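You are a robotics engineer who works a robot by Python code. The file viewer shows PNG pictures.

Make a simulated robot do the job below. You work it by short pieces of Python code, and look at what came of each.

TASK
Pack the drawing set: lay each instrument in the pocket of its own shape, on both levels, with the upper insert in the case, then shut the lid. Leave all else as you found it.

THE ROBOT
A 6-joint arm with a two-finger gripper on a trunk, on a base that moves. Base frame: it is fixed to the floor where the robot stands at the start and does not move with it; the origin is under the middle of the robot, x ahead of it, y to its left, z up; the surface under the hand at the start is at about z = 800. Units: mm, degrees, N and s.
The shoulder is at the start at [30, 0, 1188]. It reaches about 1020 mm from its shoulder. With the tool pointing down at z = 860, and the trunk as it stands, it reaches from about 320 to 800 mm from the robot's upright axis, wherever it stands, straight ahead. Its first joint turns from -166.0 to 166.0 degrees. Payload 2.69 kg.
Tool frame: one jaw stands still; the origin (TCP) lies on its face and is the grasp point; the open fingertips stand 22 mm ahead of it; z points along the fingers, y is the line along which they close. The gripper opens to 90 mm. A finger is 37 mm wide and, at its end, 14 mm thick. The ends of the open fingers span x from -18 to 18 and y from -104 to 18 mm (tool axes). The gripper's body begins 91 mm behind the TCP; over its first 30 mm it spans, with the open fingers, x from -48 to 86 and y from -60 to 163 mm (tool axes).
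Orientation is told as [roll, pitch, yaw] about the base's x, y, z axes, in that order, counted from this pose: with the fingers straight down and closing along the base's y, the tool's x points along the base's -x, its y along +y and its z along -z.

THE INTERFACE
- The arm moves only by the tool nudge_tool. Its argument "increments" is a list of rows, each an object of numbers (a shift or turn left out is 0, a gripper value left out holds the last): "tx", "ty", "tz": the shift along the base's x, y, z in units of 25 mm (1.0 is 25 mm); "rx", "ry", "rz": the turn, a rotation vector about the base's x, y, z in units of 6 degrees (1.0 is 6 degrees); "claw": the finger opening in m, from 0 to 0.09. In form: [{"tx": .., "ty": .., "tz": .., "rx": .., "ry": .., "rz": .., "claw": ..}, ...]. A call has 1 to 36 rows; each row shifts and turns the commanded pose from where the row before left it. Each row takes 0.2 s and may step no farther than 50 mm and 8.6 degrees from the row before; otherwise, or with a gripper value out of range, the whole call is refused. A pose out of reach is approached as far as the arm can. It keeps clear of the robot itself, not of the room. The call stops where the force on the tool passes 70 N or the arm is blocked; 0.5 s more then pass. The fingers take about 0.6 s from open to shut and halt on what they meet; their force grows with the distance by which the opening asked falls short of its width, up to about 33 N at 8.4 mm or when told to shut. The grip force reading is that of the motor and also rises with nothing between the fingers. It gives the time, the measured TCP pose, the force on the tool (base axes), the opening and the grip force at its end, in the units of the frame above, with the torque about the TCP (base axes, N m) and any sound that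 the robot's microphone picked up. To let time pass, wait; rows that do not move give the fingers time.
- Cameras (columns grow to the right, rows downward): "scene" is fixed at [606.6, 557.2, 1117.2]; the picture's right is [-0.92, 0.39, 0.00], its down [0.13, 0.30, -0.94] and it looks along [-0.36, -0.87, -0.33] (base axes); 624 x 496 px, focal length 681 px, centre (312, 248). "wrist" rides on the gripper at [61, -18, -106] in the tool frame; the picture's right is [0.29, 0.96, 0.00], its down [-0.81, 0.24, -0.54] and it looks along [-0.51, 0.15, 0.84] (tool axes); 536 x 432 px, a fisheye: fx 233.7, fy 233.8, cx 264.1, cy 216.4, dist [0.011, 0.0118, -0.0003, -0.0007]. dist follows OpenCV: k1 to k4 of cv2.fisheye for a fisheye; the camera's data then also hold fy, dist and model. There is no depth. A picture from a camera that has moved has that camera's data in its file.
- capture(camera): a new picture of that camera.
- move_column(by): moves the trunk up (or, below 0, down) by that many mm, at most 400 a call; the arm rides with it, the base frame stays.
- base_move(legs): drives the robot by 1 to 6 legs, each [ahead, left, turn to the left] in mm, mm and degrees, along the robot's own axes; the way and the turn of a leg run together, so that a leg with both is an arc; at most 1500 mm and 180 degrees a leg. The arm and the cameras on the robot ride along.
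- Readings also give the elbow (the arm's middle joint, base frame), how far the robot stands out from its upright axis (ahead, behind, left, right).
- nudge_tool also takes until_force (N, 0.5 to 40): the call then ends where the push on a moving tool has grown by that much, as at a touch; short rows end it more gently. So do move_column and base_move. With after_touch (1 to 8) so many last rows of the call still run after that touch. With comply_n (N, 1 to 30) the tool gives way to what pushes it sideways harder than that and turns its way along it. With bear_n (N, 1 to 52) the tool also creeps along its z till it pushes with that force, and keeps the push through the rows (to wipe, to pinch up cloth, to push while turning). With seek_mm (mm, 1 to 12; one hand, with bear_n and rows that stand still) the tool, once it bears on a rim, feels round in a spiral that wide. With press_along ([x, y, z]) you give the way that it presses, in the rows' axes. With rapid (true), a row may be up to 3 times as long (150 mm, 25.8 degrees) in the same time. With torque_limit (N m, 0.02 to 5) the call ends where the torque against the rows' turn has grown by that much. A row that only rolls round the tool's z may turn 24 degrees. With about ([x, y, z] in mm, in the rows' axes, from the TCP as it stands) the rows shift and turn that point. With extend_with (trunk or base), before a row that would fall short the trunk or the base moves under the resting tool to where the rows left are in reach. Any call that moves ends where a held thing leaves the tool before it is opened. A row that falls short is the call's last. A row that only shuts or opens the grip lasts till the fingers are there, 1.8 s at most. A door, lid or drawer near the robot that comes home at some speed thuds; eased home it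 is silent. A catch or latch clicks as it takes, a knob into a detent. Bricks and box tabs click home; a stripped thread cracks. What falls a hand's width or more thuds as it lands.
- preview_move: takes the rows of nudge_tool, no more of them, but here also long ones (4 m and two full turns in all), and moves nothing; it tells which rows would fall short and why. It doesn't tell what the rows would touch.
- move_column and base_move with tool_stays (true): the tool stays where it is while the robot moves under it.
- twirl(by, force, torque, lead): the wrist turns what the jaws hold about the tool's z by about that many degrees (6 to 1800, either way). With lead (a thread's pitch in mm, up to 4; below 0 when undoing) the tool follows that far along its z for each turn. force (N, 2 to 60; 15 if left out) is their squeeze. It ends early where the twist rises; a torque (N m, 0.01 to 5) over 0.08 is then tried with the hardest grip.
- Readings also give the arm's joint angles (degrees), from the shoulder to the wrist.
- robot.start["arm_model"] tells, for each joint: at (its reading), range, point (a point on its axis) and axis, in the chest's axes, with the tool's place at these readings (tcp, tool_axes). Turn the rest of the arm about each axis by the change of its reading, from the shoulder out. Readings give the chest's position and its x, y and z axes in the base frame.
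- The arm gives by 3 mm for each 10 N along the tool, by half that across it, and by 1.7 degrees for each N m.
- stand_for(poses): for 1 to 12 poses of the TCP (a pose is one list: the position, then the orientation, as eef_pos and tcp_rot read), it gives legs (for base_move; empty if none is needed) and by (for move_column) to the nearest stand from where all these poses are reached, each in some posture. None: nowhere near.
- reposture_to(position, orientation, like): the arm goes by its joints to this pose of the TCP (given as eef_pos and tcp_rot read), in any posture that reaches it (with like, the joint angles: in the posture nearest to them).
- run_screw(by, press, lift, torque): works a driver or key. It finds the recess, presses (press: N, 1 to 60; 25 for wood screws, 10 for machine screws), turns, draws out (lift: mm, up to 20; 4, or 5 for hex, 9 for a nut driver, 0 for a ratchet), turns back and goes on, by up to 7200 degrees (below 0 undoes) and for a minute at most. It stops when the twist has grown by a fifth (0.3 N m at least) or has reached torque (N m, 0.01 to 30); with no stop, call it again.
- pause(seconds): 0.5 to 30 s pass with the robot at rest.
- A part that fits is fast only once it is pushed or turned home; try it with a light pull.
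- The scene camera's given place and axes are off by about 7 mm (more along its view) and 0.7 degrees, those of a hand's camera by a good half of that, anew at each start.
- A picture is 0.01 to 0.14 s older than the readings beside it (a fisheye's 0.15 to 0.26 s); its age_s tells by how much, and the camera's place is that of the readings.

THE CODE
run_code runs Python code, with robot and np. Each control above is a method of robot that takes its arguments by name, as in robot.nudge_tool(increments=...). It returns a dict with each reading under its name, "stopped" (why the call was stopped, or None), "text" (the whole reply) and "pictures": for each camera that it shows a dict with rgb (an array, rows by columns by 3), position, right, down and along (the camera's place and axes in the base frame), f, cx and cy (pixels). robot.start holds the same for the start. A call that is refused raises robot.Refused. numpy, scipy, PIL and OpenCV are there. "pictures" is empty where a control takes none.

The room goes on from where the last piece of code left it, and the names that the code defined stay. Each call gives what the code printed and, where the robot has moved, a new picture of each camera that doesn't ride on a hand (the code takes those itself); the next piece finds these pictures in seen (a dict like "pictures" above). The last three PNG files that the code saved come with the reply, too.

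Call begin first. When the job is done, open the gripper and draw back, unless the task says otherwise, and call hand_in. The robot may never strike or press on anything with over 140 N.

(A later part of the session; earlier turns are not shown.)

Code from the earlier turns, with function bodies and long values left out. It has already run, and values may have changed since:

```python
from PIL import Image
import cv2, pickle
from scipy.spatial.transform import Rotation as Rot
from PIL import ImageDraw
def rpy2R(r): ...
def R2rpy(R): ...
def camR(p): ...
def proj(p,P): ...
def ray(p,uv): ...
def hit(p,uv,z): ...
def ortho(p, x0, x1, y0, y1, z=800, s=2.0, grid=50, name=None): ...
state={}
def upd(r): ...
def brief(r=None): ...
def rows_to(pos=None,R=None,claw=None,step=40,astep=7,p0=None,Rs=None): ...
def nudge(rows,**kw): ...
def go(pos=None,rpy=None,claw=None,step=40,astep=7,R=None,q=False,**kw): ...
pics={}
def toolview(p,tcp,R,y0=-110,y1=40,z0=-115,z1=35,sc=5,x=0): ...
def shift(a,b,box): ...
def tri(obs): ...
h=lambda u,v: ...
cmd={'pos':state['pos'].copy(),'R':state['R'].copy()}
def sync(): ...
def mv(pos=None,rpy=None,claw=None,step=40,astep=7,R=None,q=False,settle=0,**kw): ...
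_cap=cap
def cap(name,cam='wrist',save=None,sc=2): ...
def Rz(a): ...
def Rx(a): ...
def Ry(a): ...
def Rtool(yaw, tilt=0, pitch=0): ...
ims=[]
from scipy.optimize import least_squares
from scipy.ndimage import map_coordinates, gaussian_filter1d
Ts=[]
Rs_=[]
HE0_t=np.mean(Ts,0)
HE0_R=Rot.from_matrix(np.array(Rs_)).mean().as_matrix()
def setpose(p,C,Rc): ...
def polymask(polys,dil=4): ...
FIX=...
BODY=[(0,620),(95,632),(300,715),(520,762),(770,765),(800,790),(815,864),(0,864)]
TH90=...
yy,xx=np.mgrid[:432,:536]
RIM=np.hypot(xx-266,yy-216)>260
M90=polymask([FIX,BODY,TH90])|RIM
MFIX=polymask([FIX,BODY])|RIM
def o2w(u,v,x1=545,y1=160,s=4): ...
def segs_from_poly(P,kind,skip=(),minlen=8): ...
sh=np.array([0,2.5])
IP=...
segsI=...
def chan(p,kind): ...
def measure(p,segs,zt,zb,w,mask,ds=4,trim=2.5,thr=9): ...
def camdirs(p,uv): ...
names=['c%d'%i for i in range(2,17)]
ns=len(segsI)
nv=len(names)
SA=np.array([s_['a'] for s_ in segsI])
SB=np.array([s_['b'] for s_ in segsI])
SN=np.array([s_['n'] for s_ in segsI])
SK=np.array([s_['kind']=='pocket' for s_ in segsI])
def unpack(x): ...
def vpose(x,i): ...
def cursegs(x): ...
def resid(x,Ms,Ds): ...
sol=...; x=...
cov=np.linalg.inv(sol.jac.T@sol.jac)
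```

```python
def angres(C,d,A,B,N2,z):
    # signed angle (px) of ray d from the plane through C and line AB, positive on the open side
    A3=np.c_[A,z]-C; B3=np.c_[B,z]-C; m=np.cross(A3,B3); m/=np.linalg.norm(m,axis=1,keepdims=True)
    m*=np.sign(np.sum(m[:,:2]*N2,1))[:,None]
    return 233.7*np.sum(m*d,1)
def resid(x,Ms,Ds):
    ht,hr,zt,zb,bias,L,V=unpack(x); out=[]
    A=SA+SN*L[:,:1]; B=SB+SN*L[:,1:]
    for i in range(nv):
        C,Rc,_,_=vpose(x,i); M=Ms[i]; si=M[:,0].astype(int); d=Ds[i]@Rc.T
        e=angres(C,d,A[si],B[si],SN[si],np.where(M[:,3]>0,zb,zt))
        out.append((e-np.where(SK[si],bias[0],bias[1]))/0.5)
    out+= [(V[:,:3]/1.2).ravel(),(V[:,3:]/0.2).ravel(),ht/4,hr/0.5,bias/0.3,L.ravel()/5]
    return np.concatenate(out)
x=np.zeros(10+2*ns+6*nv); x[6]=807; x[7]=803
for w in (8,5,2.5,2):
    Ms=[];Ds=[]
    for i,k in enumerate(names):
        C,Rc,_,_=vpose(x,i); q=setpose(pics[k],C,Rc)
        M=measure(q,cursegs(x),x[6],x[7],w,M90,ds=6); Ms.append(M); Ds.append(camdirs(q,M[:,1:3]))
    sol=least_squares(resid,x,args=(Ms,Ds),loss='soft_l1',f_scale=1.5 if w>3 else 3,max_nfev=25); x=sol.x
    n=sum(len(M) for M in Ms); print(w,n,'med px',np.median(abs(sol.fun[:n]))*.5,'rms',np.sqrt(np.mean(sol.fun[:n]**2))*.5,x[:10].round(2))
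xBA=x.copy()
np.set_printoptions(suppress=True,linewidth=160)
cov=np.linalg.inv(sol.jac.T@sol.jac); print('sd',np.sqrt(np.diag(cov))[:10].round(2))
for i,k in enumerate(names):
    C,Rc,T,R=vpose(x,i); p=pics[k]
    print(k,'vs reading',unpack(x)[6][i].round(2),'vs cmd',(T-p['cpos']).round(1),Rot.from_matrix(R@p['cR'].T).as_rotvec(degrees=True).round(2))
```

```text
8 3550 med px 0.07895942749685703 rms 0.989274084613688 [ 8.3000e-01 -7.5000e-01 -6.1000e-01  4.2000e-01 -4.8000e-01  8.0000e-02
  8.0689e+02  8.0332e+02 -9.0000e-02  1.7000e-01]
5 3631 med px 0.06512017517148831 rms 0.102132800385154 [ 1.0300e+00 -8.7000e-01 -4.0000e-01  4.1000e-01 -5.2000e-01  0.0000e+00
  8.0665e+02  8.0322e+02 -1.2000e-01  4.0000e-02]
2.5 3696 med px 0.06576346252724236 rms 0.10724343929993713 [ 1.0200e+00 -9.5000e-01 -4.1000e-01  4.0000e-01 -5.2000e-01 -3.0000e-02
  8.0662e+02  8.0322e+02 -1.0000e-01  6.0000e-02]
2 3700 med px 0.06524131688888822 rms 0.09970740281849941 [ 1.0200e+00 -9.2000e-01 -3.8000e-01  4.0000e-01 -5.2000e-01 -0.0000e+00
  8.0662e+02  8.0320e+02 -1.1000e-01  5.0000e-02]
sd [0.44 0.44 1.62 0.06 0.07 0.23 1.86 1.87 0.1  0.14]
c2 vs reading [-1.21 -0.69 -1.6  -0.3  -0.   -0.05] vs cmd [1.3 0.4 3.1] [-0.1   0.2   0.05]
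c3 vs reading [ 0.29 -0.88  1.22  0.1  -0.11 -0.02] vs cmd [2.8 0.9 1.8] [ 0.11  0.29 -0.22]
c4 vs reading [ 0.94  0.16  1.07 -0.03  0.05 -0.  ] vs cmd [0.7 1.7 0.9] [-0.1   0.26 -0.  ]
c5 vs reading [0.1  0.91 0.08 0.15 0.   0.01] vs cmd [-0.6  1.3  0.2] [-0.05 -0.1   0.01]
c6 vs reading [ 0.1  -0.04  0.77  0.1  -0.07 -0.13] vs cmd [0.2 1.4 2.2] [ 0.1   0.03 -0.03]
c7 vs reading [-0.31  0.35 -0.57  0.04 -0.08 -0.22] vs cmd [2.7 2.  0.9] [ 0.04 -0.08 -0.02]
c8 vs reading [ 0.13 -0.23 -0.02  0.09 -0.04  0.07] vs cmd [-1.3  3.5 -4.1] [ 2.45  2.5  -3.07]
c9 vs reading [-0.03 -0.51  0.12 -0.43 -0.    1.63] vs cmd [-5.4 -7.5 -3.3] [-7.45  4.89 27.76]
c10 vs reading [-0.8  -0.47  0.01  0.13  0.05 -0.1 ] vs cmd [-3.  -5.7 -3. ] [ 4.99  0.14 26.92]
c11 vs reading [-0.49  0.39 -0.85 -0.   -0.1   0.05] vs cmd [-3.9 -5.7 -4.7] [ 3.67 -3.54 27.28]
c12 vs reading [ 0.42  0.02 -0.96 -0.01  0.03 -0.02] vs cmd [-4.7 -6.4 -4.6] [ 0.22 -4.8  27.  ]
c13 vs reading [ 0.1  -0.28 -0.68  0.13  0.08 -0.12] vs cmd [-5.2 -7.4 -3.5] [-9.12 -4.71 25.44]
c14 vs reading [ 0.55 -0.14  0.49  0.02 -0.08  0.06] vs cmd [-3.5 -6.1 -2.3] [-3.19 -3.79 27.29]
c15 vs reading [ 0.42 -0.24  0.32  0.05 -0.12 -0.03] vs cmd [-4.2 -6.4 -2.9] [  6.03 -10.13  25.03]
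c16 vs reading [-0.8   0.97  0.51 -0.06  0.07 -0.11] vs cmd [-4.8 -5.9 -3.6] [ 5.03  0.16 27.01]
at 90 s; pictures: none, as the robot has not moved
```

```python
HE_t=HE0_t+xBA[:3]; HE_R=Rot.from_rotvec(xBA[3:6],degrees=True).as_matrix()@HE0_R
segsI=cursegs(xBA); zI=(xBA[6],xBA[7])
def campose(T,R): return T+R@HE_t, R@HE_R
def tcppose(C,Rc):
    R=Rc@HE_R.T; return C-R@HE_t,R
def fixcam(p):
    C,Rc=campose(p['tcp'],p['R']); p['position']=C; p['right'],p['down'],p['along']=Rc[:,0],Rc[:,1],Rc[:,2]; return p
def cap(name,cam='wrist',save=None,sc=2):
    p=_cap(name,cam,save,sc); p['cpos']=cmd['pos'].copy(); p['cR']=cmd['R'].copy(); p['J']=state['r']['joint angles']
    if cam=='wrist': fixcam(p)
    return p
for k,p in pics.items():
    if p.get('model')=='fisheye' and 'tcp' in p: fixcam(p)
for i,k in enumerate(names):
    C,Rc,T,R=vpose(xBA,i); pics[k]['tcp']=T; pics[k]['R']=R; fixcam(pics[k])
class Short(Exception): pass
def mv(pos=None,rpy=None,claw=None,step=30,astep=4,R=None,q=False,settle=0,check=True,**kw):
    if rpy is not None: R=rpy2R(rpy)
    if R is not None: R=Rot.from_matrix(R).as_matrix()
    rows=rows_to(pos,R,claw,step,astep,cmd['pos'],cmd['R'])
    if check:
        tx=robot.preview_move(increments=rows_to(pos,R,None,max(step,25),max(astep,6),cmd['pos'],cmd['R'])[:36])['text']
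        if 'every row is in reach' not in tx: raise Short(tx)
    r=nudge(rows+[dict() for i in range(settle)],**kw)
    if r['stopped']: sync()
    else:
        if pos is not None: cmd['pos']=np.array(pos,float)
        if R is not None: cmd['R']=R
    e=state['pos']-cmd['pos']; er=Rot.from_matrix(state['R']@cmd['R'].T).as_rotvec(degrees=True)
    if not q: print('t',r['t'],'pos',r['eef_pos'],'rot',r['tcp_rot'],'err',e.round(1),er.round(1),'F',r['ft_force'],'gap',r['finger_gap'],'grip',r['grasp_force'],'J',r['joint angles'][4:],'stopped',r['stopped'],('SOUND '+str([v for k,v in r.items() if 'sound' in k or 'hear' in k])) if any('sound' in k or 'hear' in k for k in r) else '')
    if np.linalg.norm(e)>8 or np.linalg.norm(er)>2.5:
        sync(); raise Short('fell short %s %s\n%s'%(e,er,r['text']))
    if r['stopped'] and not kw: raise Short(r['text'])
    return r
sync()
mv([480,150,1000],R=Rtool(0))
r=upd(robot.move_column(by=-170,tool_stays=True)); print(r['text']); sync()
views=[(0,0,0,[560,440,930]),(0,0,0,[600,440,900]),(0,15,0,[600,480,900]),(0,0,0,[620,500,880]),(0,0,0,[620,380,880]),(0,0,0,[600,300,920]),(40,0,0,[560,380,920]),(-40,0,0,[580,400,920])]
mv([500,400,980],R=Rtool(0))
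for i,(yw,t,pt,P) in enumerate(views):
    mv(P,R=Rtool(yw,t,pt),settle=2); cap('d%d'%i)
mv([540,400,960],R=Rtool(0))
Image.fromarray(np.vstack([np.hstack([pics['d%d'%(j*3+i)]['rgb'] if j*3+i<8 else pics['d0']['rgb']*0 for i in range(3)]) for j in range(3)])).save('w.png')
ortho(pics['d0'],460,710,250,570,808,4,grid=20,name='o.png');
```

```text
t 91.9 pos [481.9, 150.0, 1001.3] rot [-0.3, 0.4, -0.1] err [1.9 0.  1.3] [-0.3  0.4 -0.1] F [0.5, -0.3, 0.4] gap 89.7 grip 0.0 J [-0.5, 36.2, -8.3] stopped None 
t: 95.0
eef_pos: [481.2, 149.6, 1003.9]
tcp_rot: [-0.1, 0.3, 0.0]
ft_force: [-0.5, -0.4, -0.2]
torque: [0.03, 0.01, 0.03]
finger_gap: 89.7
grasp_force: 0.0
joint angles: [8.8, 15.1, 0.0, 105.6, -0.3, 59.5, -8.7]
elbow: [142.9, 201.5, 1399.0]
trunk travel left (down, up): [-87.0, 453.0]
robot x, y, heading: [-28.6, 223.7, -0.3]
stands out: [575.0, 270.0, 270.0, 270.0]
chest position: [-27.5, 226.6, 1018.4]
chest axes: [[1.0, -0.0004, -0.0025], [0.0004, 1.0, 0.0003], [0.0025, -0.0003, 1.0]]
t 97.7 pos [502.9, 399.7, 980.1] rot [-0.2, 0.0, 0.0] err [ 2.9 -0.3  0.1] [-0.2  0.   0. ] F [-0.9, 0.0, -0.3] gap 89.7 grip 0.0 J [-0.3, 58.7, 19.4] stopped None 
t 99.0 pos [564.9, 441.2, 930.5] rot [-0.2, 0.0, 0.0] err [4.9 1.2 0.5] [-0.2  0.   0. ] F [0.0, -0.3, 0.0] gap 89.7 grip 0.1 J [-0.3, 58.7, 21.2] stopped None 
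t 100.0 pos [603.0, 437.1, 900.2] rot [-0.2, 0.0, 0.0] err [ 3.  -2.9  0.2] [-0.2  0.   0. ] F [-1.4, 0.2, -0.2] gap 89.7 grip 0.0 J [-0.2, 58.8, 19.6] stopped None 
t 101.6 pos [601.0, 479.5, 896.7] rot [15.0, -0.1, -0.1] err [ 1.  -0.5 -3.3] [-0.  -0.1 -0.1] F [0.1, -0.1, 0.3] gap 89.7 grip 0.1 J [17.7, 53.2, 7.6] stopped None 
t 102.9 pos [621.2, 500.6, 877.7] rot [-0.2, 0.1, 0.0] err [ 1.2  0.6 -2.3] [-0.2  0.1  0. ] F [-0.7, -0.5, 0.0] gap 89.7 grip 0.0 J [-0.3, 61.7, 24.1] stopped None 
t 104.2 pos [621.6, 379.0, 881.2] rot [-0.1, 0.0, 0.0] err [ 1.6 -1.   1.2] [-0.1  0.   0. ] F [-1.2, 0.7, -0.4] gap 89.7 grip 0.1 J [-0.1, 56.5, 13.8] stopped None 
t 105.5 pos [599.5, 300.4, 918.2] rot [-0.1, 0.0, 0.0] err [-0.5  0.4 -1.8] [-0.1  0.   0. ] F [-0.8, -0.1, -0.5] gap 89.7 grip 0.0 J [-0.1, 56.8, 7.1] stopped None 
t 107.9 pos [559.3, 379.8, 918.5] rot [-0.3, -0.5, 40.1] err [-0.7 -0.2 -1.5] [ 0.1 -0.6  0.1] F [0.7, -0.3, -0.8] gap 89.7 grip 0.0 J [-0.1, 54.0, -24.5] stopped None 
t 112.6 pos [581.1, 400.6, 916.9] rot [-0.1, -0.4, -40.0] err [ 1.1  0.6 -3.1] [-0.3 -0.2 -0. ] F [-0.1, -0.2, 0.3] gap 89.7 grip 0.1 J [-0.5, 57.0, 57.0] stopped None 
t 115.1 pos [540.5, 400.8, 958.8] rot [0.0, 0.0, 0.3] err [ 0.5  0.8 -1.2] [0.  0.  0.3] F [0.3, -0.4, -0.1] gap 89.7 grip 0.0 J [0.0, 58.5, 17.7] stopped None
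at 115 s; pictures: scene, w.png, o.png
```

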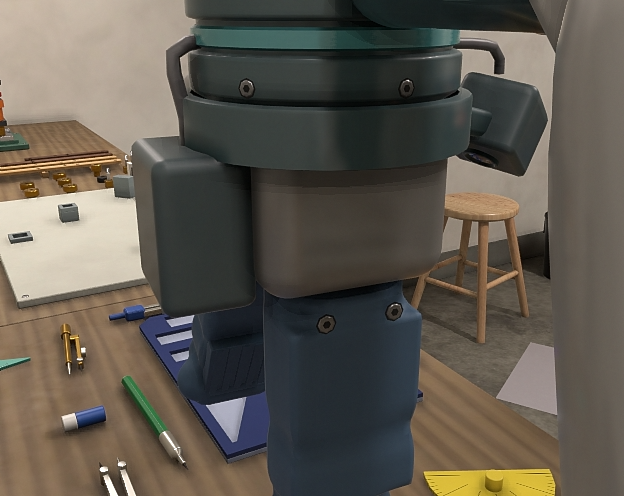

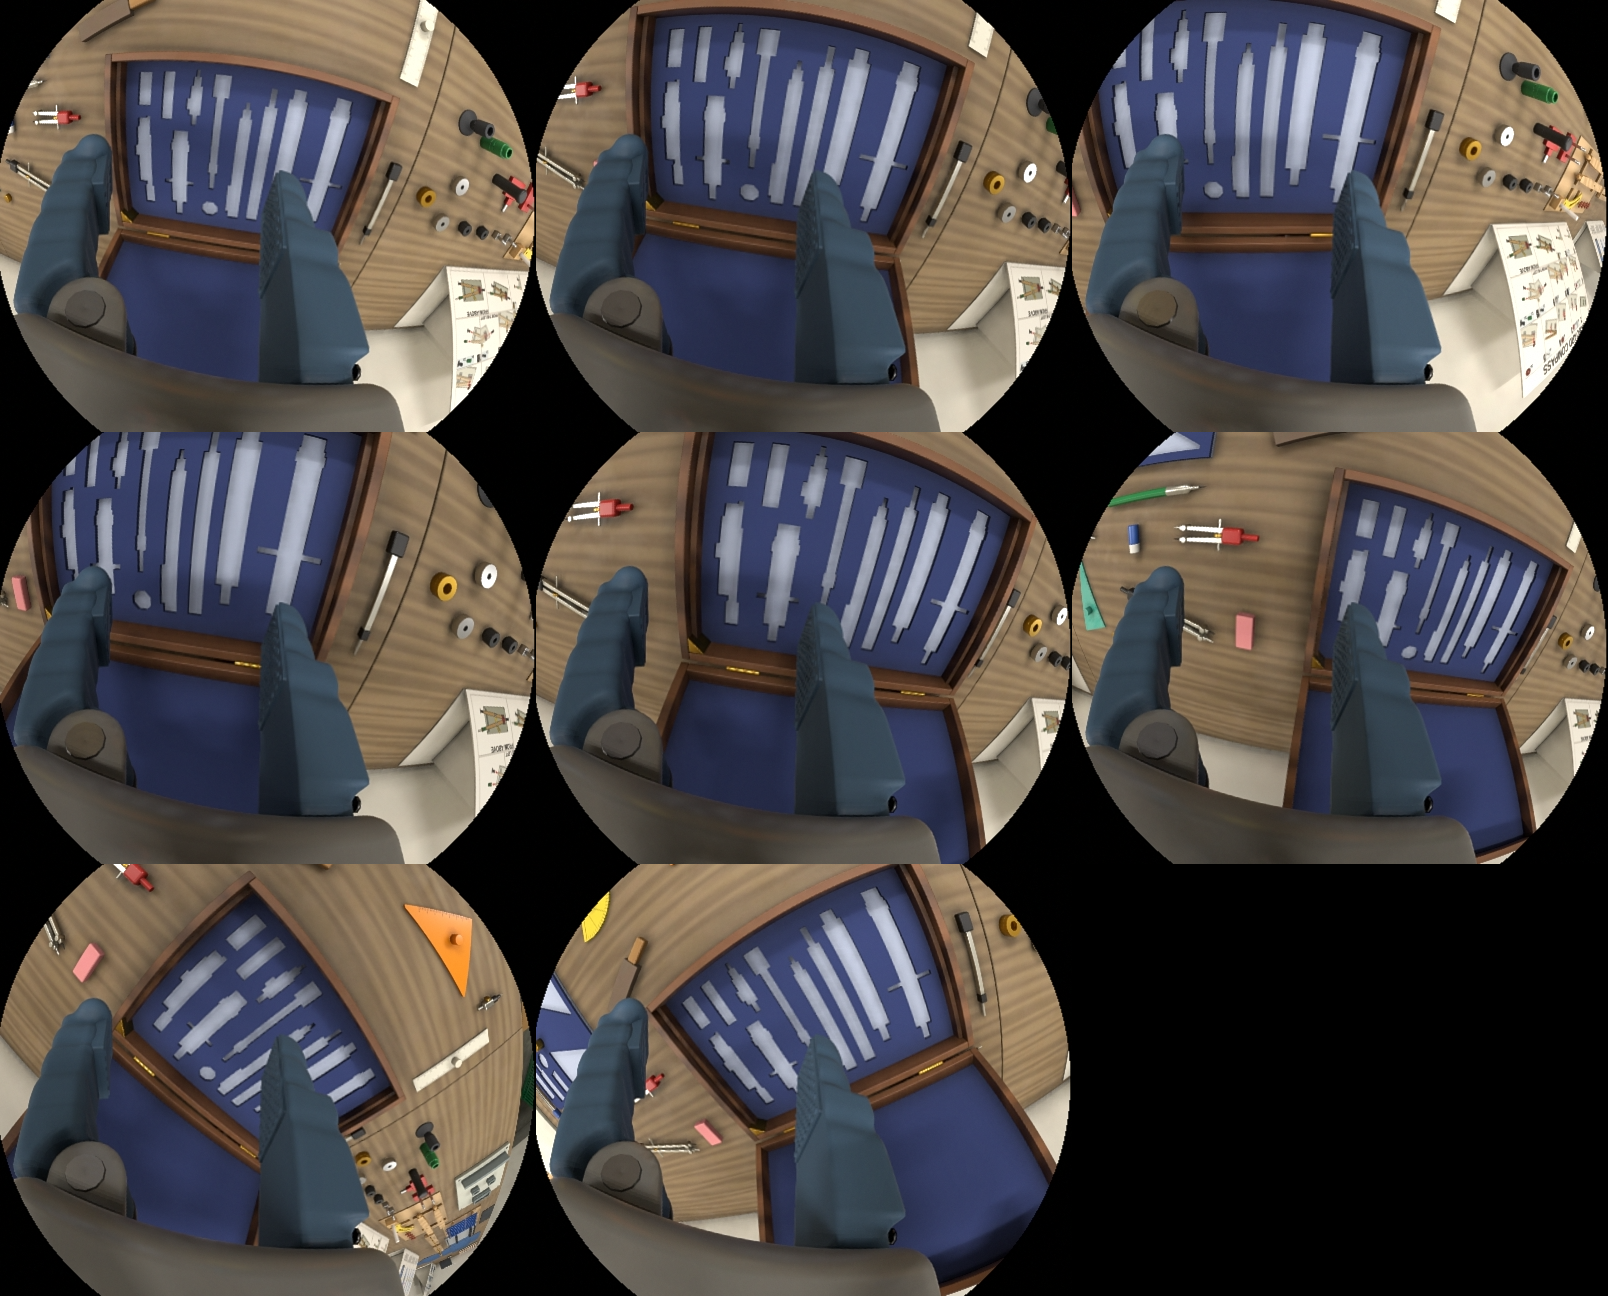

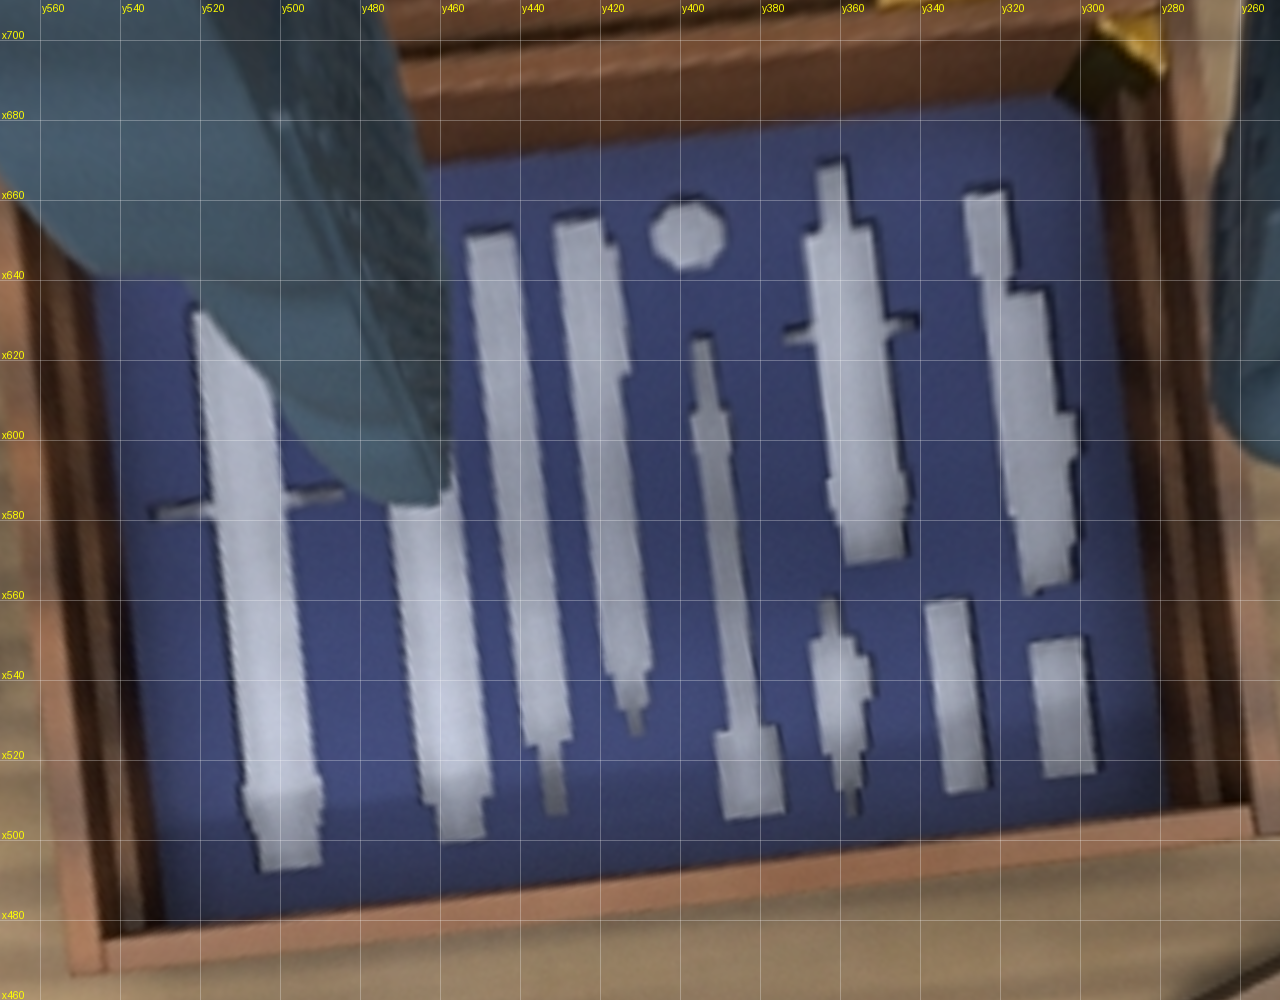

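```python
def R2(a): a=np.radians(a); return np.array([[np.cos(a),-np.sin(a)],[np.sin(a),np.cos(a)]])
def orthoF(p,org,ang,x0,x1,y0,y1,z,s=4,grid=10,name=None,gamma=1.0,draw=None,lab=20):
    xs=x1-(np.arange(int((x1-x0)*s))+.5)/s; ys=y1-(np.arange(int((y1-y0)*s))+.5)/s
    X,Y=np.meshgrid(xs,ys,indexing='ij'); W=np.stack([X,Y],-1)@R2(ang).T+np.array(org[:2])
    uv=proj(p,np.concatenate([W,np.full(X.shape+(1,),float(z))],-1)).astype(np.float32)
    im=cv2.remap(p['rgb'],uv[...,0],uv[...,1],cv2.INTER_CUBIC)
    if gamma!=1: im=(255*(im/255.)**gamma).astype(np.uint8)
    I=Image.fromarray(im); d=ImageDraw.Draw(I,'RGBA')
    if grid:
        for x in np.arange(np.ceil(x0/grid)*grid,x1,grid):
            d.line([(0,(x1-x)*s),(I.width,(x1-x)*s)],fill=(255,255,255,90 if x==0 else 35))
            if x%lab==0: d.text((2,(x1-x)*s-11),'%d'%x,fill=(255,255,0,255))
        for y in np.arange(np.ceil(y0/grid)*grid,y1,grid):
            d.line([((y1-y)*s,0),((y1-y)*s,I.height)],fill=(255,255,255,90 if y==0 else 35))
            if y%lab==0: d.text(((y1-y)*s+2,2),'%d'%y,fill=(255,255,0,255))
    for pl in (draw or []):
        pl=np.array(pl); d.line([((y1-q[1])*s,(x1-q[0])*s) for q in list(pl)+[pl[0]]],fill=(255,0,0,200))
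    if name: I.save(name)
    return np.array(I)
CO=np.array([583.,411.]); CA=6.3
orthoF(pics['d1'],CO,CA,-105,105,-150,150,810,5,name='o.png',gamma=.8);
orthoF(pics['d4'],CO,CA,-105,105,-150,150,810,5,name='o2.png',gamma=.8);
```

```text
at 115 s; pictures: o.png, o2.png
```

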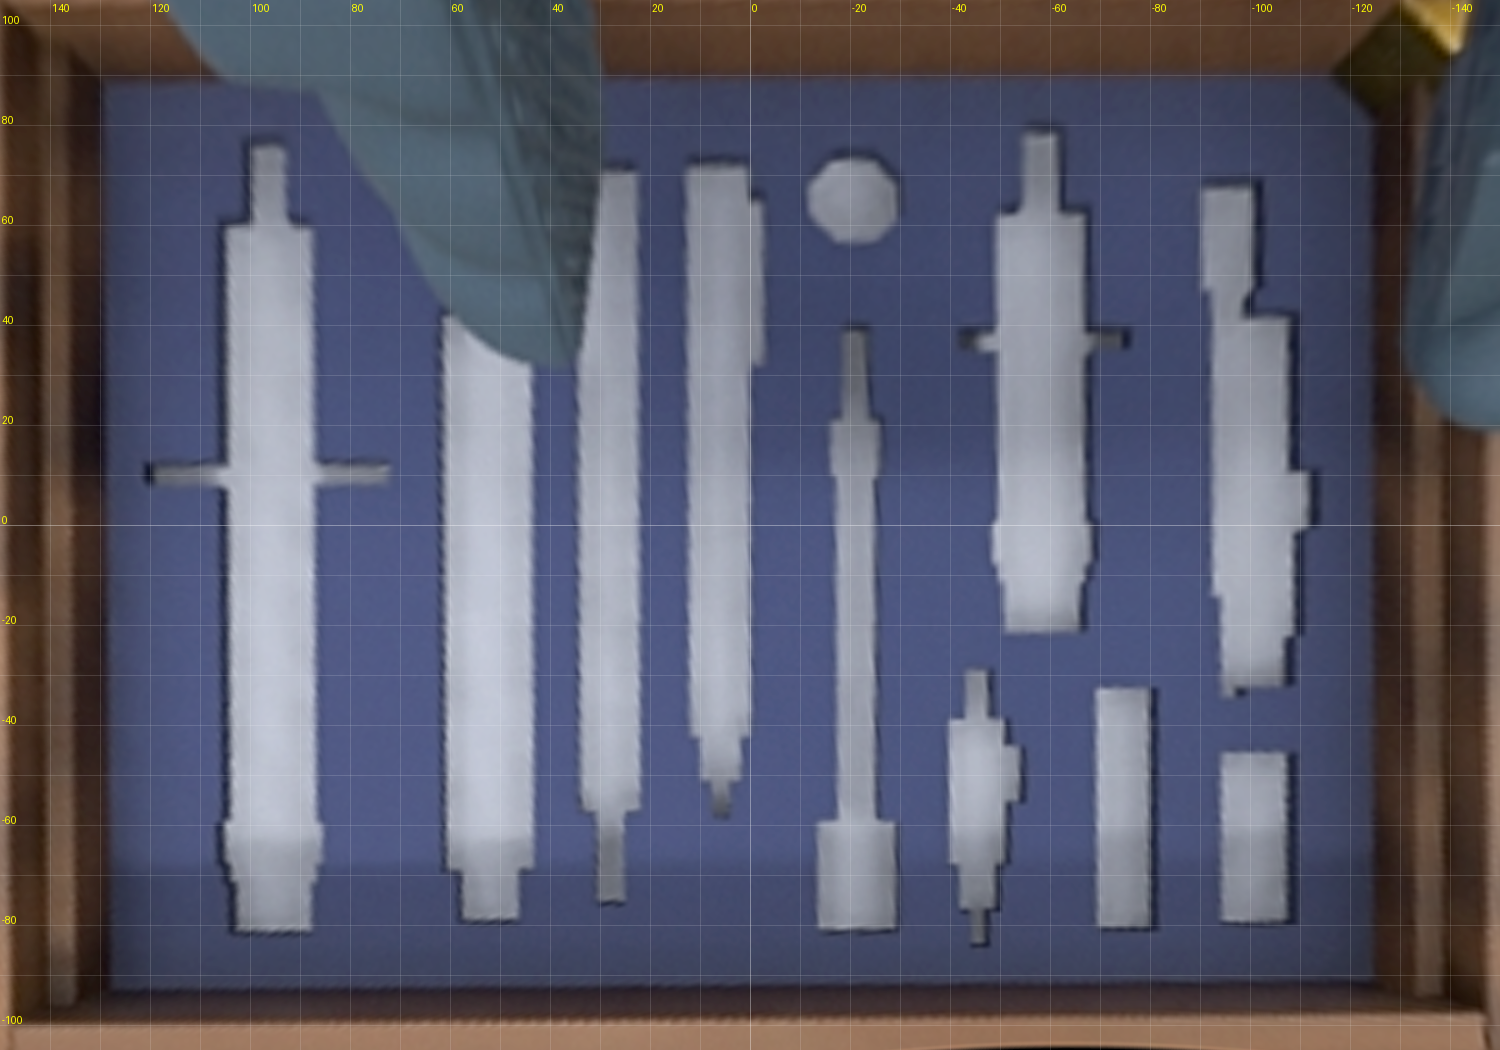

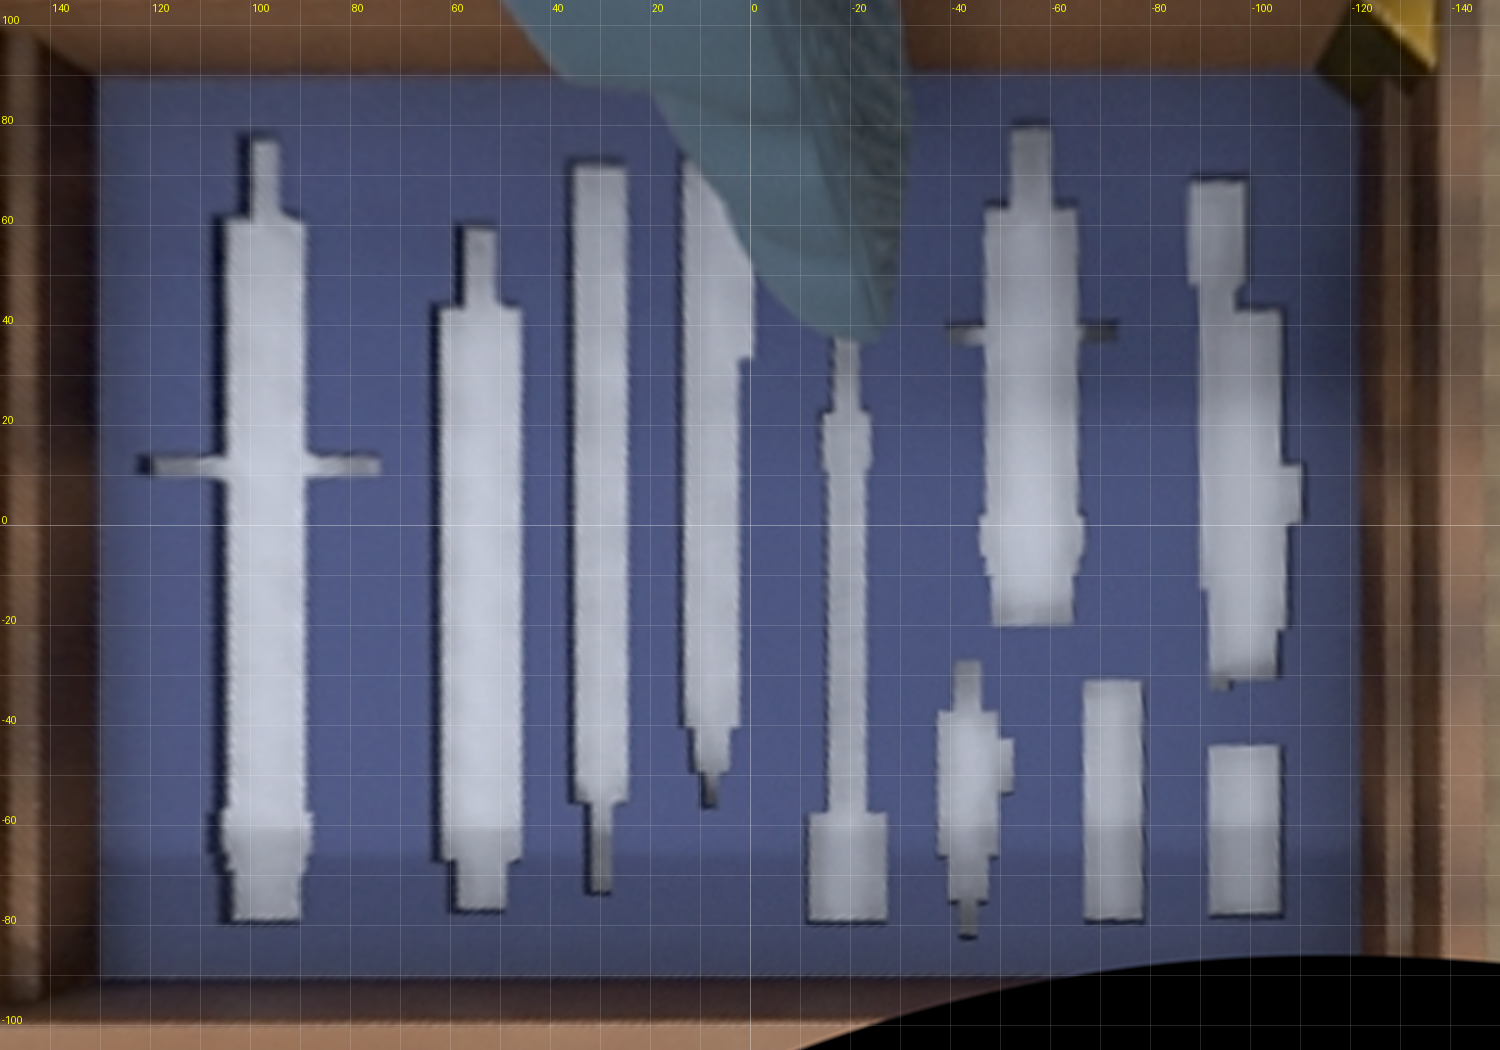

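```python
def sym(cy,prof):
    # prof: list of (x0,x1,halfwidth) ascending in x
    L=[];Rr=[]
    for a,b,hw in prof: L+=[(a,cy+hw),(b,cy+hw)]; Rr+=[(a,cy-hw),(b,cy-hw)]
    return L+Rr[::-1]
CP={
'big':sym(96.6,[(-81.5,-70,8.7),(-70,-59,10.7),(-59,8,9.6),(8,12.3,24.5),(12.3,60.8,9.6),(60.8,77,4.2)]),
'div':sym(52.8,[(-79,-69,6.2),(-69,43,9.5),(43,59,4.1)]),
'green':sym(28.4,[(-76,-57.3,3.1),(-57.3,72,6.2)]),
'red':[(-58.5,8.3),(-51,8.3),(-51,10.5),(-42.5,10.5),(-42.5,12.8),(73,12.8),(73,0),(66,0),(66,-3),(32,-3),(32,0),(-42.5,0),(-42.5,2),(-51,2),(-51,4),(-58.5,4)],
'ext':sym(-21.3,[(-81.3,-59.3,8.1),(-59.3,9.5,4.2),(9.5,21,5.2),(21,40,3)]),
'bow':sym(-58.5,[(-21.5,-10,8.4),(-10,0.5,10.4),(0.5,35.3,9.4),(35.3,39.3,17.3),(39.3,63,9.4),(63,80,4.1)]),
'drop':[(-34,-94),(-14.3,-94),(-14.3,-92),(47,-92),(47,-90),(68.7,-90),(68.7,-102.3),(47,-102.3),(47,-100.3),(42.3,-100.3),(42.3,-109.3),(11,-109.3),(11,-113.7),(-1,-113.7),(-1,-110),(-22.3,-110),(-22.3,-108.3),(-32.5,-108.3),(-32.5,-99),(-34,-99)],
'nib':[(-84,-43.7),(-77,-43.7),(-77,-41.6),(-68,-41.6),(-68,-39.5),(-38.7,-39.5),(-38.7,-42.8),(-29,-42.8),(-29,-48.7),(-38.7,-48.7),(-38.7,-51.8),(-44,-51.8),(-44,-55),(-55.3,-55),(-55.3,-51.8),(-68,-51.8),(-68,-49.8),(-77,-49.8),(-77,-47.7),(-84,-47.7)],
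'lead':sym(-75.2,[(-81,-32.5,6.2)]),
'blue':sym(-101.4,[(-79.7,-45.3,7.4)]),
}
def c2w(P,org=None,ang=None): return np.array(P,float)@R2(CA if ang is None else ang).T+(CO if org is None else np.array(org[:2]))
def w2c(P,org=None,ang=None): return (np.array(P,float)[...,:2]-(CO if org is None else np.array(org[:2])))@R2(CA if ang is None else ang)
segsC=[]
for k,P in CP.items():
    ss=segs_from_poly(c2w(P),'pocket',minlen=9.9)
    for s_ in ss: s_['name']=k
    segsC+=ss
def BA(names,segs,zt,zb,mask,ws=(4,3,2,2),thr=7):
    ns=len(segs); nv=len(names)
    SA=np.array([s_['a'] for s_ in segs]); SB=np.array([s_['b'] for s_ in segs]); SN=np.array([s_['n'] for s_ in segs])
    un=lambda x:(x[0],x[1],x[2:2+2*ns].reshape(ns,2),x[2+2*ns:].reshape(nv,6))
    def vp(x,i):
        V=un(x)[3]; p=pics[names[i]]; R=Rot.from_rotvec(V[i,3:],degrees=True).as_matrix()@p['R']; T=p['tcp']+V[i,:3]
        return campose(T,R)+(T,R)
    def cs(x):
        L=un(x)[2]; return [dict(segs[i],a=SA[i]+SN[i]*L[i,0],b=SB[i]+SN[i]*L[i,1]) for i in range(ns)]
    def res(x):
        zt,zb,L,V=un(x); A=SA+SN*L[:,:1]; B=SB+SN*L[:,1:]; out=[]
        for i in range(nv):
            C,Rc,_,_=vp(x,i); M=Ms[i]; si=M[:,0].astype(int)
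            out.append((angres(C,Ds[i]@Rc.T,A[si],B[si],SN[si],np.where(M[:,3]>0,zb,zt))+0.1)/.5)
        return np.concatenate(out+[(V[:,:3]/.9).ravel(),(V[:,3:]/.15).ravel(),L.ravel()/2,(L[:,0]-L[:,1])/.5])
    x=np.zeros(2+2*ns+6*nv); x[0]=zt; x[1]=zb
    for w in ws:
        Ms=[];Ds=[]
        for i,k in enumerate(names):
            C,Rc,_,_=vp(x,i); chan(pics[k],'pocket'); q=setpose(pics[k],C,Rc); M=measure(q,cs(x),x[0],x[1],w,mask,ds=5,thr=thr); Ms.append(M); Ds.append(camdirs(q,M[:,1:3]))
        sol=least_squares(res,x,loss='soft_l1',f_scale=1.0,max_nfev=20); x=sol.x
        n=sum(len(M) for M in Ms); print(w,n,np.median(abs(sol.fun[:n]))*.5,np.sqrt(np.mean(sol.fun[:n]**2))*.5,x[:2].round(2))
    print(un(x)[3].round(2))
    return cs(x),(x[0],x[1]),[vp(x,i)[2:] for i in range(nv)]
dn=['d%d'%i for i in range(8)]
segsC,zC,poses=BA(dn,segsC,810,806,M90)
for k,(T,R) in zip(dn,poses): pics[k]['tcp']=T; pics[k]['R']=R; fixcam(pics[k])
long=[s_ for s_ in segsC if np.linalg.norm(s_['b']-s_['a'])>60]
print([round(float((np.degrees(np.arctan2(*(s_['b']-s_['a'])[::-1]))+90)%180-90),2) for s_ in long])
for s_ in segsC: print(s_['name'],w2c(s_['a']).round(1),w2c(s_['b']).round(1))
```

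```text
4 2240 0.0713109173937134 0.10367954707647996 [809.49 805.52]
3 2252 0.07137719642719714 0.10356957623644907 [809.5  805.53]
2 2265 0.07147220645599392 0.10373282186821704 [809.51 805.54]
2 2265 0.07141654034176909 0.1037522771495666 [809.51 805.54]
[[-0.98 -0.04  0.66 -0.04  0.07 -0.13]
 [ 0.63  0.18 -1.7  -0.01  0.15 -0.12]
 [ 0.41  0.36  1.02 -0.04 -0.06 -0.01]
 [ 0.46  1.71 -0.68 -0.05 -0.05 -0.04]
 [-1.02 -2.12 -1.05  0.07 -0.02  0.02]
 [-1.1  -2.66  0.1   0.04 -0.07  0.02]
 [-0.62 -0.58  0.52 -0.08  0.09 -0.33]
 [-0.35 -0.81  0.27  0.05  0.03 -0.03]]
[6.45, 6.44, 6.47, 6.46, 6.46, 6.46, 6.46, 6.44, 6.42, 6.41, 6.44]
big [-81.5 104.1] [-70.  104.1]
big [-70.  106.4] [-59.  106.4]
big [-59.  105.3] [  8.  105.5]
big [  8.4 106.2] [  8.4 121.1]
big [ 12.8 121.1] [ 12.8 106.2]
big [ 12.3 105.6] [ 60.8 105.6]
big [ 60.8 100.5] [ 77.  100.4]
big [77.  92.5] [60.8 92.5]
big [60.8 87.1] [12.3 87. ]
big [12.9 87. ] [12.9 72.1]
big [ 8.5 72.1] [ 8.5 87. ]
big [ 8. 87.] [-59.   86.8]
big [-59.   85.6] [-70.   85.6]
big [-70.   87.9] [-81.5  87.9]
big [-81.   87.9] [-81.  105.3]
div [-79.   58.4] [-69.   58.4]
div [-69.   61.6] [43.  61.9]
div [43.  56.9] [59.  56.9]
div [59. 49.] [43.  48.9]
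div [43.  43.8] [-69.   43.5]
div [-69.   46.6] [-79.   46.6]
div [-78.8  46.6] [-78.8  59. ]
green [-76.   30.9] [-57.3  31. ]
green [-57.3  34.3] [72.  34.7]
green [72.2 34.6] [72.2 22.2]
green [72.  22.7] [-57.3  22.3]
green [-57.3  25.5] [-76.   25.5]
red [-42.5  12.2] [73.  12.5]
red [73.4 12.8] [73.4  0. ]
red [66.  -2.6] [32.  -2.7]
red [32.   0.3] [-42.5   0.1]
ext [-81.3 -13.2] [-59.3 -13.2]
ext [-59.3 -17.2] [  9.5 -17.1]
ext [  9.5 -16. ] [ 21. -16.]
ext [ 21.  -18.3] [ 40.  -18.4]
ext [ 40.  -23.5] [ 21.  -23.7]
ext [ 21.  -25.9] [  9.5 -25.9]
ext [  9.5 -25. ] [-59.3 -25.2]
ext [-59.3 -29.2] [-81.3 -29.3]
ext [-81.  -29.4] [-81.1 -13.2]
bow [-21.5 -50.4] [-10.  -50.4]
bow [-10. -48.] [  0.5 -48. ]
bow [  0.5 -49.2] [ 35.3 -49.1]
bow [ 39.3 -49.1] [ 63. -49.]
bow [ 63.  -54.2] [ 80.  -54.3]
bow [ 80.  -62.2] [ 63.  -62.3]
bow [ 63.  -67.6] [ 39.3 -67.6]
bow [ 35.3 -67.6] [  0.5 -67.7]
bow [  0.5 -68.9] [-10.  -68.9]
bow [-10.  -66.6] [-21.5 -66.6]
bow [-21.1 -66.9] [-21.3 -50.1]
drop [-34.  -93.6] [-14.3 -93.5]
drop [-14.3 -91.9] [ 47.  -91.8]
drop [ 47.  -89.7] [ 68.7 -89.7]
drop [ 68.9 -90. ] [  68.9 -102.3]
drop [  68.7 -101.7] [  47.  -101.7]
drop [  42.3 -109. ] [  11.  -108.9]
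drop [  11. -113.] [  -1. -113.]
drop [  -1. -110.] [ -22.3 -110. ]
drop [ -22.3 -108. ] [ -32.5 -108. ]
nib [-68.  -39.5] [-38.7 -39.4]
nib [-44.  -54.5] [-55.3 -54.5]
nib [-55.3 -51.5] [-68.  -51.5]
lead [-81.  -68.9] [-32.5 -68.7]
lead [-32.4 -69. ] [-32.4 -81.4]
lead [-32.5 -80.8] [-81.  -80.9]
lead [-80.7 -81.4] [-80.7 -69. ]
blue [-79.7 -93.7] [-45.3 -93.6]
blue [-45.4 -94. ] [ -45.4 -108.8]
blue [ -45.3 -108.7] [ -79.7 -108.7]
blue [ -79.7 -108.8] [-79.7 -94. ]
at 115 s; pictures: none, as the robot has not moved
```

```python
PIV=np.array([-49.,-85.]); RB=9.7
def ballc(g):
    y=-(g+RB); return np.array([y,PIV[1]+np.sqrt(92.5**2-(y-PIV[0])**2)])
def toolpix(P):
    q=setpose(pics['c2'],HE_t,HE_R); return proj(q,P)
def gmask(g,dil=5):
    b=ballc(g); e=(b-PIV)/np.linalg.norm(b-PIV); n=np.array([e[1],-e[0]])
    m=np.zeros((432,536),np.uint8)
    for l0,l1 in ((0,25),(25,50),(50,75),(75,103)):
        pts=[[x_,*(PIV+e*l+n*w)] for l in (l0,l1) for w in (-20,11) for x_ in (-24,24)]
        cv2.fillConvexPoly(m,cv2.convexHull(toolpix(np.array(pts)).astype(np.int32)),1)
    return (cv2.dilate(m,np.ones((dil,dil),np.uint8))>0)|MFIX|polymask([[(90,640),(120,560),(200,545),(255,585),(290,720)]])
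def locate(p,segs,zz,mask=None,ws=(5,3,2),thr=7,q=False,sp=1.5,sr=0.25,apply=True):
    if mask is None: mask=gmask(p['gap'])
    T0=p.setdefault('tcp0',p['tcp'].copy()); Rr=p.setdefault('R0',p['R'].copy())
    SA=np.array([s_['a'] for s_ in segs]); SB=np.array([s_['b'] for s_ in segs]); SN=np.array([s_['n'] for s_ in segs]); Bi=np.array([-0.1 if s_['kind']=='pocket' else 0.05 for s_ in segs])
    chan(p,'pocket'); chan(p,'outer')
    def vp(v):
        R=Rot.from_rotvec(v[3:],degrees=True).as_matrix()@Rr; T=T0+v[:3]; return campose(T,R)+(T,R)
    def res(v):
        C,Rc,_,_=vp(v); si=M[:,0].astype(int)
        return np.r_[(angres(C,D@Rc.T,SA[si],SB[si],SN[si],np.where(M[:,3]>0,zz[1],zz[0]))-Bi[si])/.4,v[:3]/sp,v[3:]/sr]
    v=np.zeros(6)
    for w in ws:
        C,Rc,_,_=vp(v); qq=setpose(p,C,Rc); M=measure(qq,segs,zz[0],zz[1],w,mask,ds=3,thr=thr)
        if len(M)<12: print('locate: too few',len(M)); return None
        D=camdirs(qq,M[:,1:3]); sol=least_squares(res,v,loss='cauchy',f_scale=1.0 if w<4 else 3); v=sol.x
    C,Rc,T,R=vp(v); e=abs(sol.fun[:-6])*.4; sd=np.sqrt(np.diag(np.linalg.inv(sol.jac.T@sol.jac)))
    if apply: p['tcp']=T; p['R']=R; fixcam(p)
    if not q: print('loc n',len(M),'inl',int((e<.4).sum()),'med',np.median(e).round(2),'dv',v.round(2),'sd',sd[:3].round(2),'TCP',T.round(2))
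    return T,R
def touch(d,F=3,step=1.5,q=False,**kw):
    # guarded move by vector d; afterwards the command is taken from the reading
    r=nudge(rows_to(cmd['pos']+np.array(d,float),None,None,step,4,cmd['pos'],cmd['R']),until_force=F,**kw)
    if r['stopped']: cmd['pos']=state['pos'].copy()
    else: cmd['pos']=cmd['pos']+np.array(d,float)
    if not q: print('touch',r['eef_pos'],r['tcp_rot'],'F',r['ft_force'],'gap',r['finger_gap'],'stopped',r['stopped'])
    return r
mv([420,178,930],R=Rtool(90),claw=10)
probe=[]
mv([385,178,845],R=Rtool(90))
r=touch([0,0,-30],3,3); print(r['text'])
p=cap('t0',save='w.png'); locate(p,segsI,zI)
r=upd(robot.pause(seconds=0.5)); print(r['ft_force'])
mv(cmd['pos']+[0,0,15])
im=p['rgb'].copy(); im[gmask(10)]//=2; Image.fromarray(im).resize((1072,864)).save('m.png')
```

```text
t 120.2 pos [419.7, 176.4, 928.9] rot [-0.3, -0.3, 90.1] err [-0.3 -1.6 -1.1] [ 0.3 -0.3  0.1] F [-0.5, 0.2, 0.4] gap 9.9 grip 0.2 J [0.4, 44.4, -97.2] stopped None 
t 122.1 pos [384.7, 177.0, 843.1] rot [-0.2, -0.2, 90.0] err [-0.3 -1.  -1.9] [ 0.2 -0.2 -0. ] F [0.4, 0.1, -0.1] gap 9.9 grip 0.1 J [0.3, 28.9, -97.6] stopped None 
touch [387.3, 177.7, 822.2] [-0.2, -0.2, 90.0] F [-0.4, 0.5, -0.1] gap 9.9 stopped stopped in row 8: the force on the tool changed by as much as was asked; the commanded pose now lies on the row's line, as far along as the tool got
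t: 124.3
eef_pos: [387.3, 177.7, 822.2]
tcp_rot: [-0.2, -0.2, 90.0]
ft_force: [-0.4, 0.5, -0.1]
torque: [0.0, -0.06, 0.0]
finger_gap: 9.9
grasp_force: 0.1
joint angles: [7.2, 21.8, 0.0, 132.1, 0.3, 25.7, -97.5]
elbow: [187.8, 199.9, 1380.0]
joints allow a turn about the tool's z of: [270.0, -70.0]
trunk travel left (down, up): [-87.0, 453.0]
robot x, y, heading: [-28.6, 223.7, -0.3]
stands out: [477.0, 270.0, 270.0, 270.0]
chest position: [-26.7, 226.2, 1019.0]
chest axes: [[1.0, -0.0004, -0.0024], [0.0004, 1.0, 0.0003], [0.0024, -0.0003, 1.0]]
stopped in row 8: the force on the tool changed by as much as was asked; the commanded pose now lies on the row's line, as far along as the tool got
loc n 210 inl 210 med 0.06 dv [ 0.34  0.43 -0.73 -0.03  0.15 -0.03] sd [0.09 0.06 0.2 ] TCP [387.64 178.13 821.47]
[0.6, -0.5, 0.3]
t 125.5 pos [388.4, 179.0, 837.6] rot [-0.2, -0.2, 90.0] err [1.1 1.3 0.4] [ 0.2 -0.2 -0. ] F [-0.1, -0.5, -0.6] gap 9.9 grip 0.0 J [0.3, 28.0, -97.4] stopped None
at 125 s; pictures: scene, w.png, m.png
```

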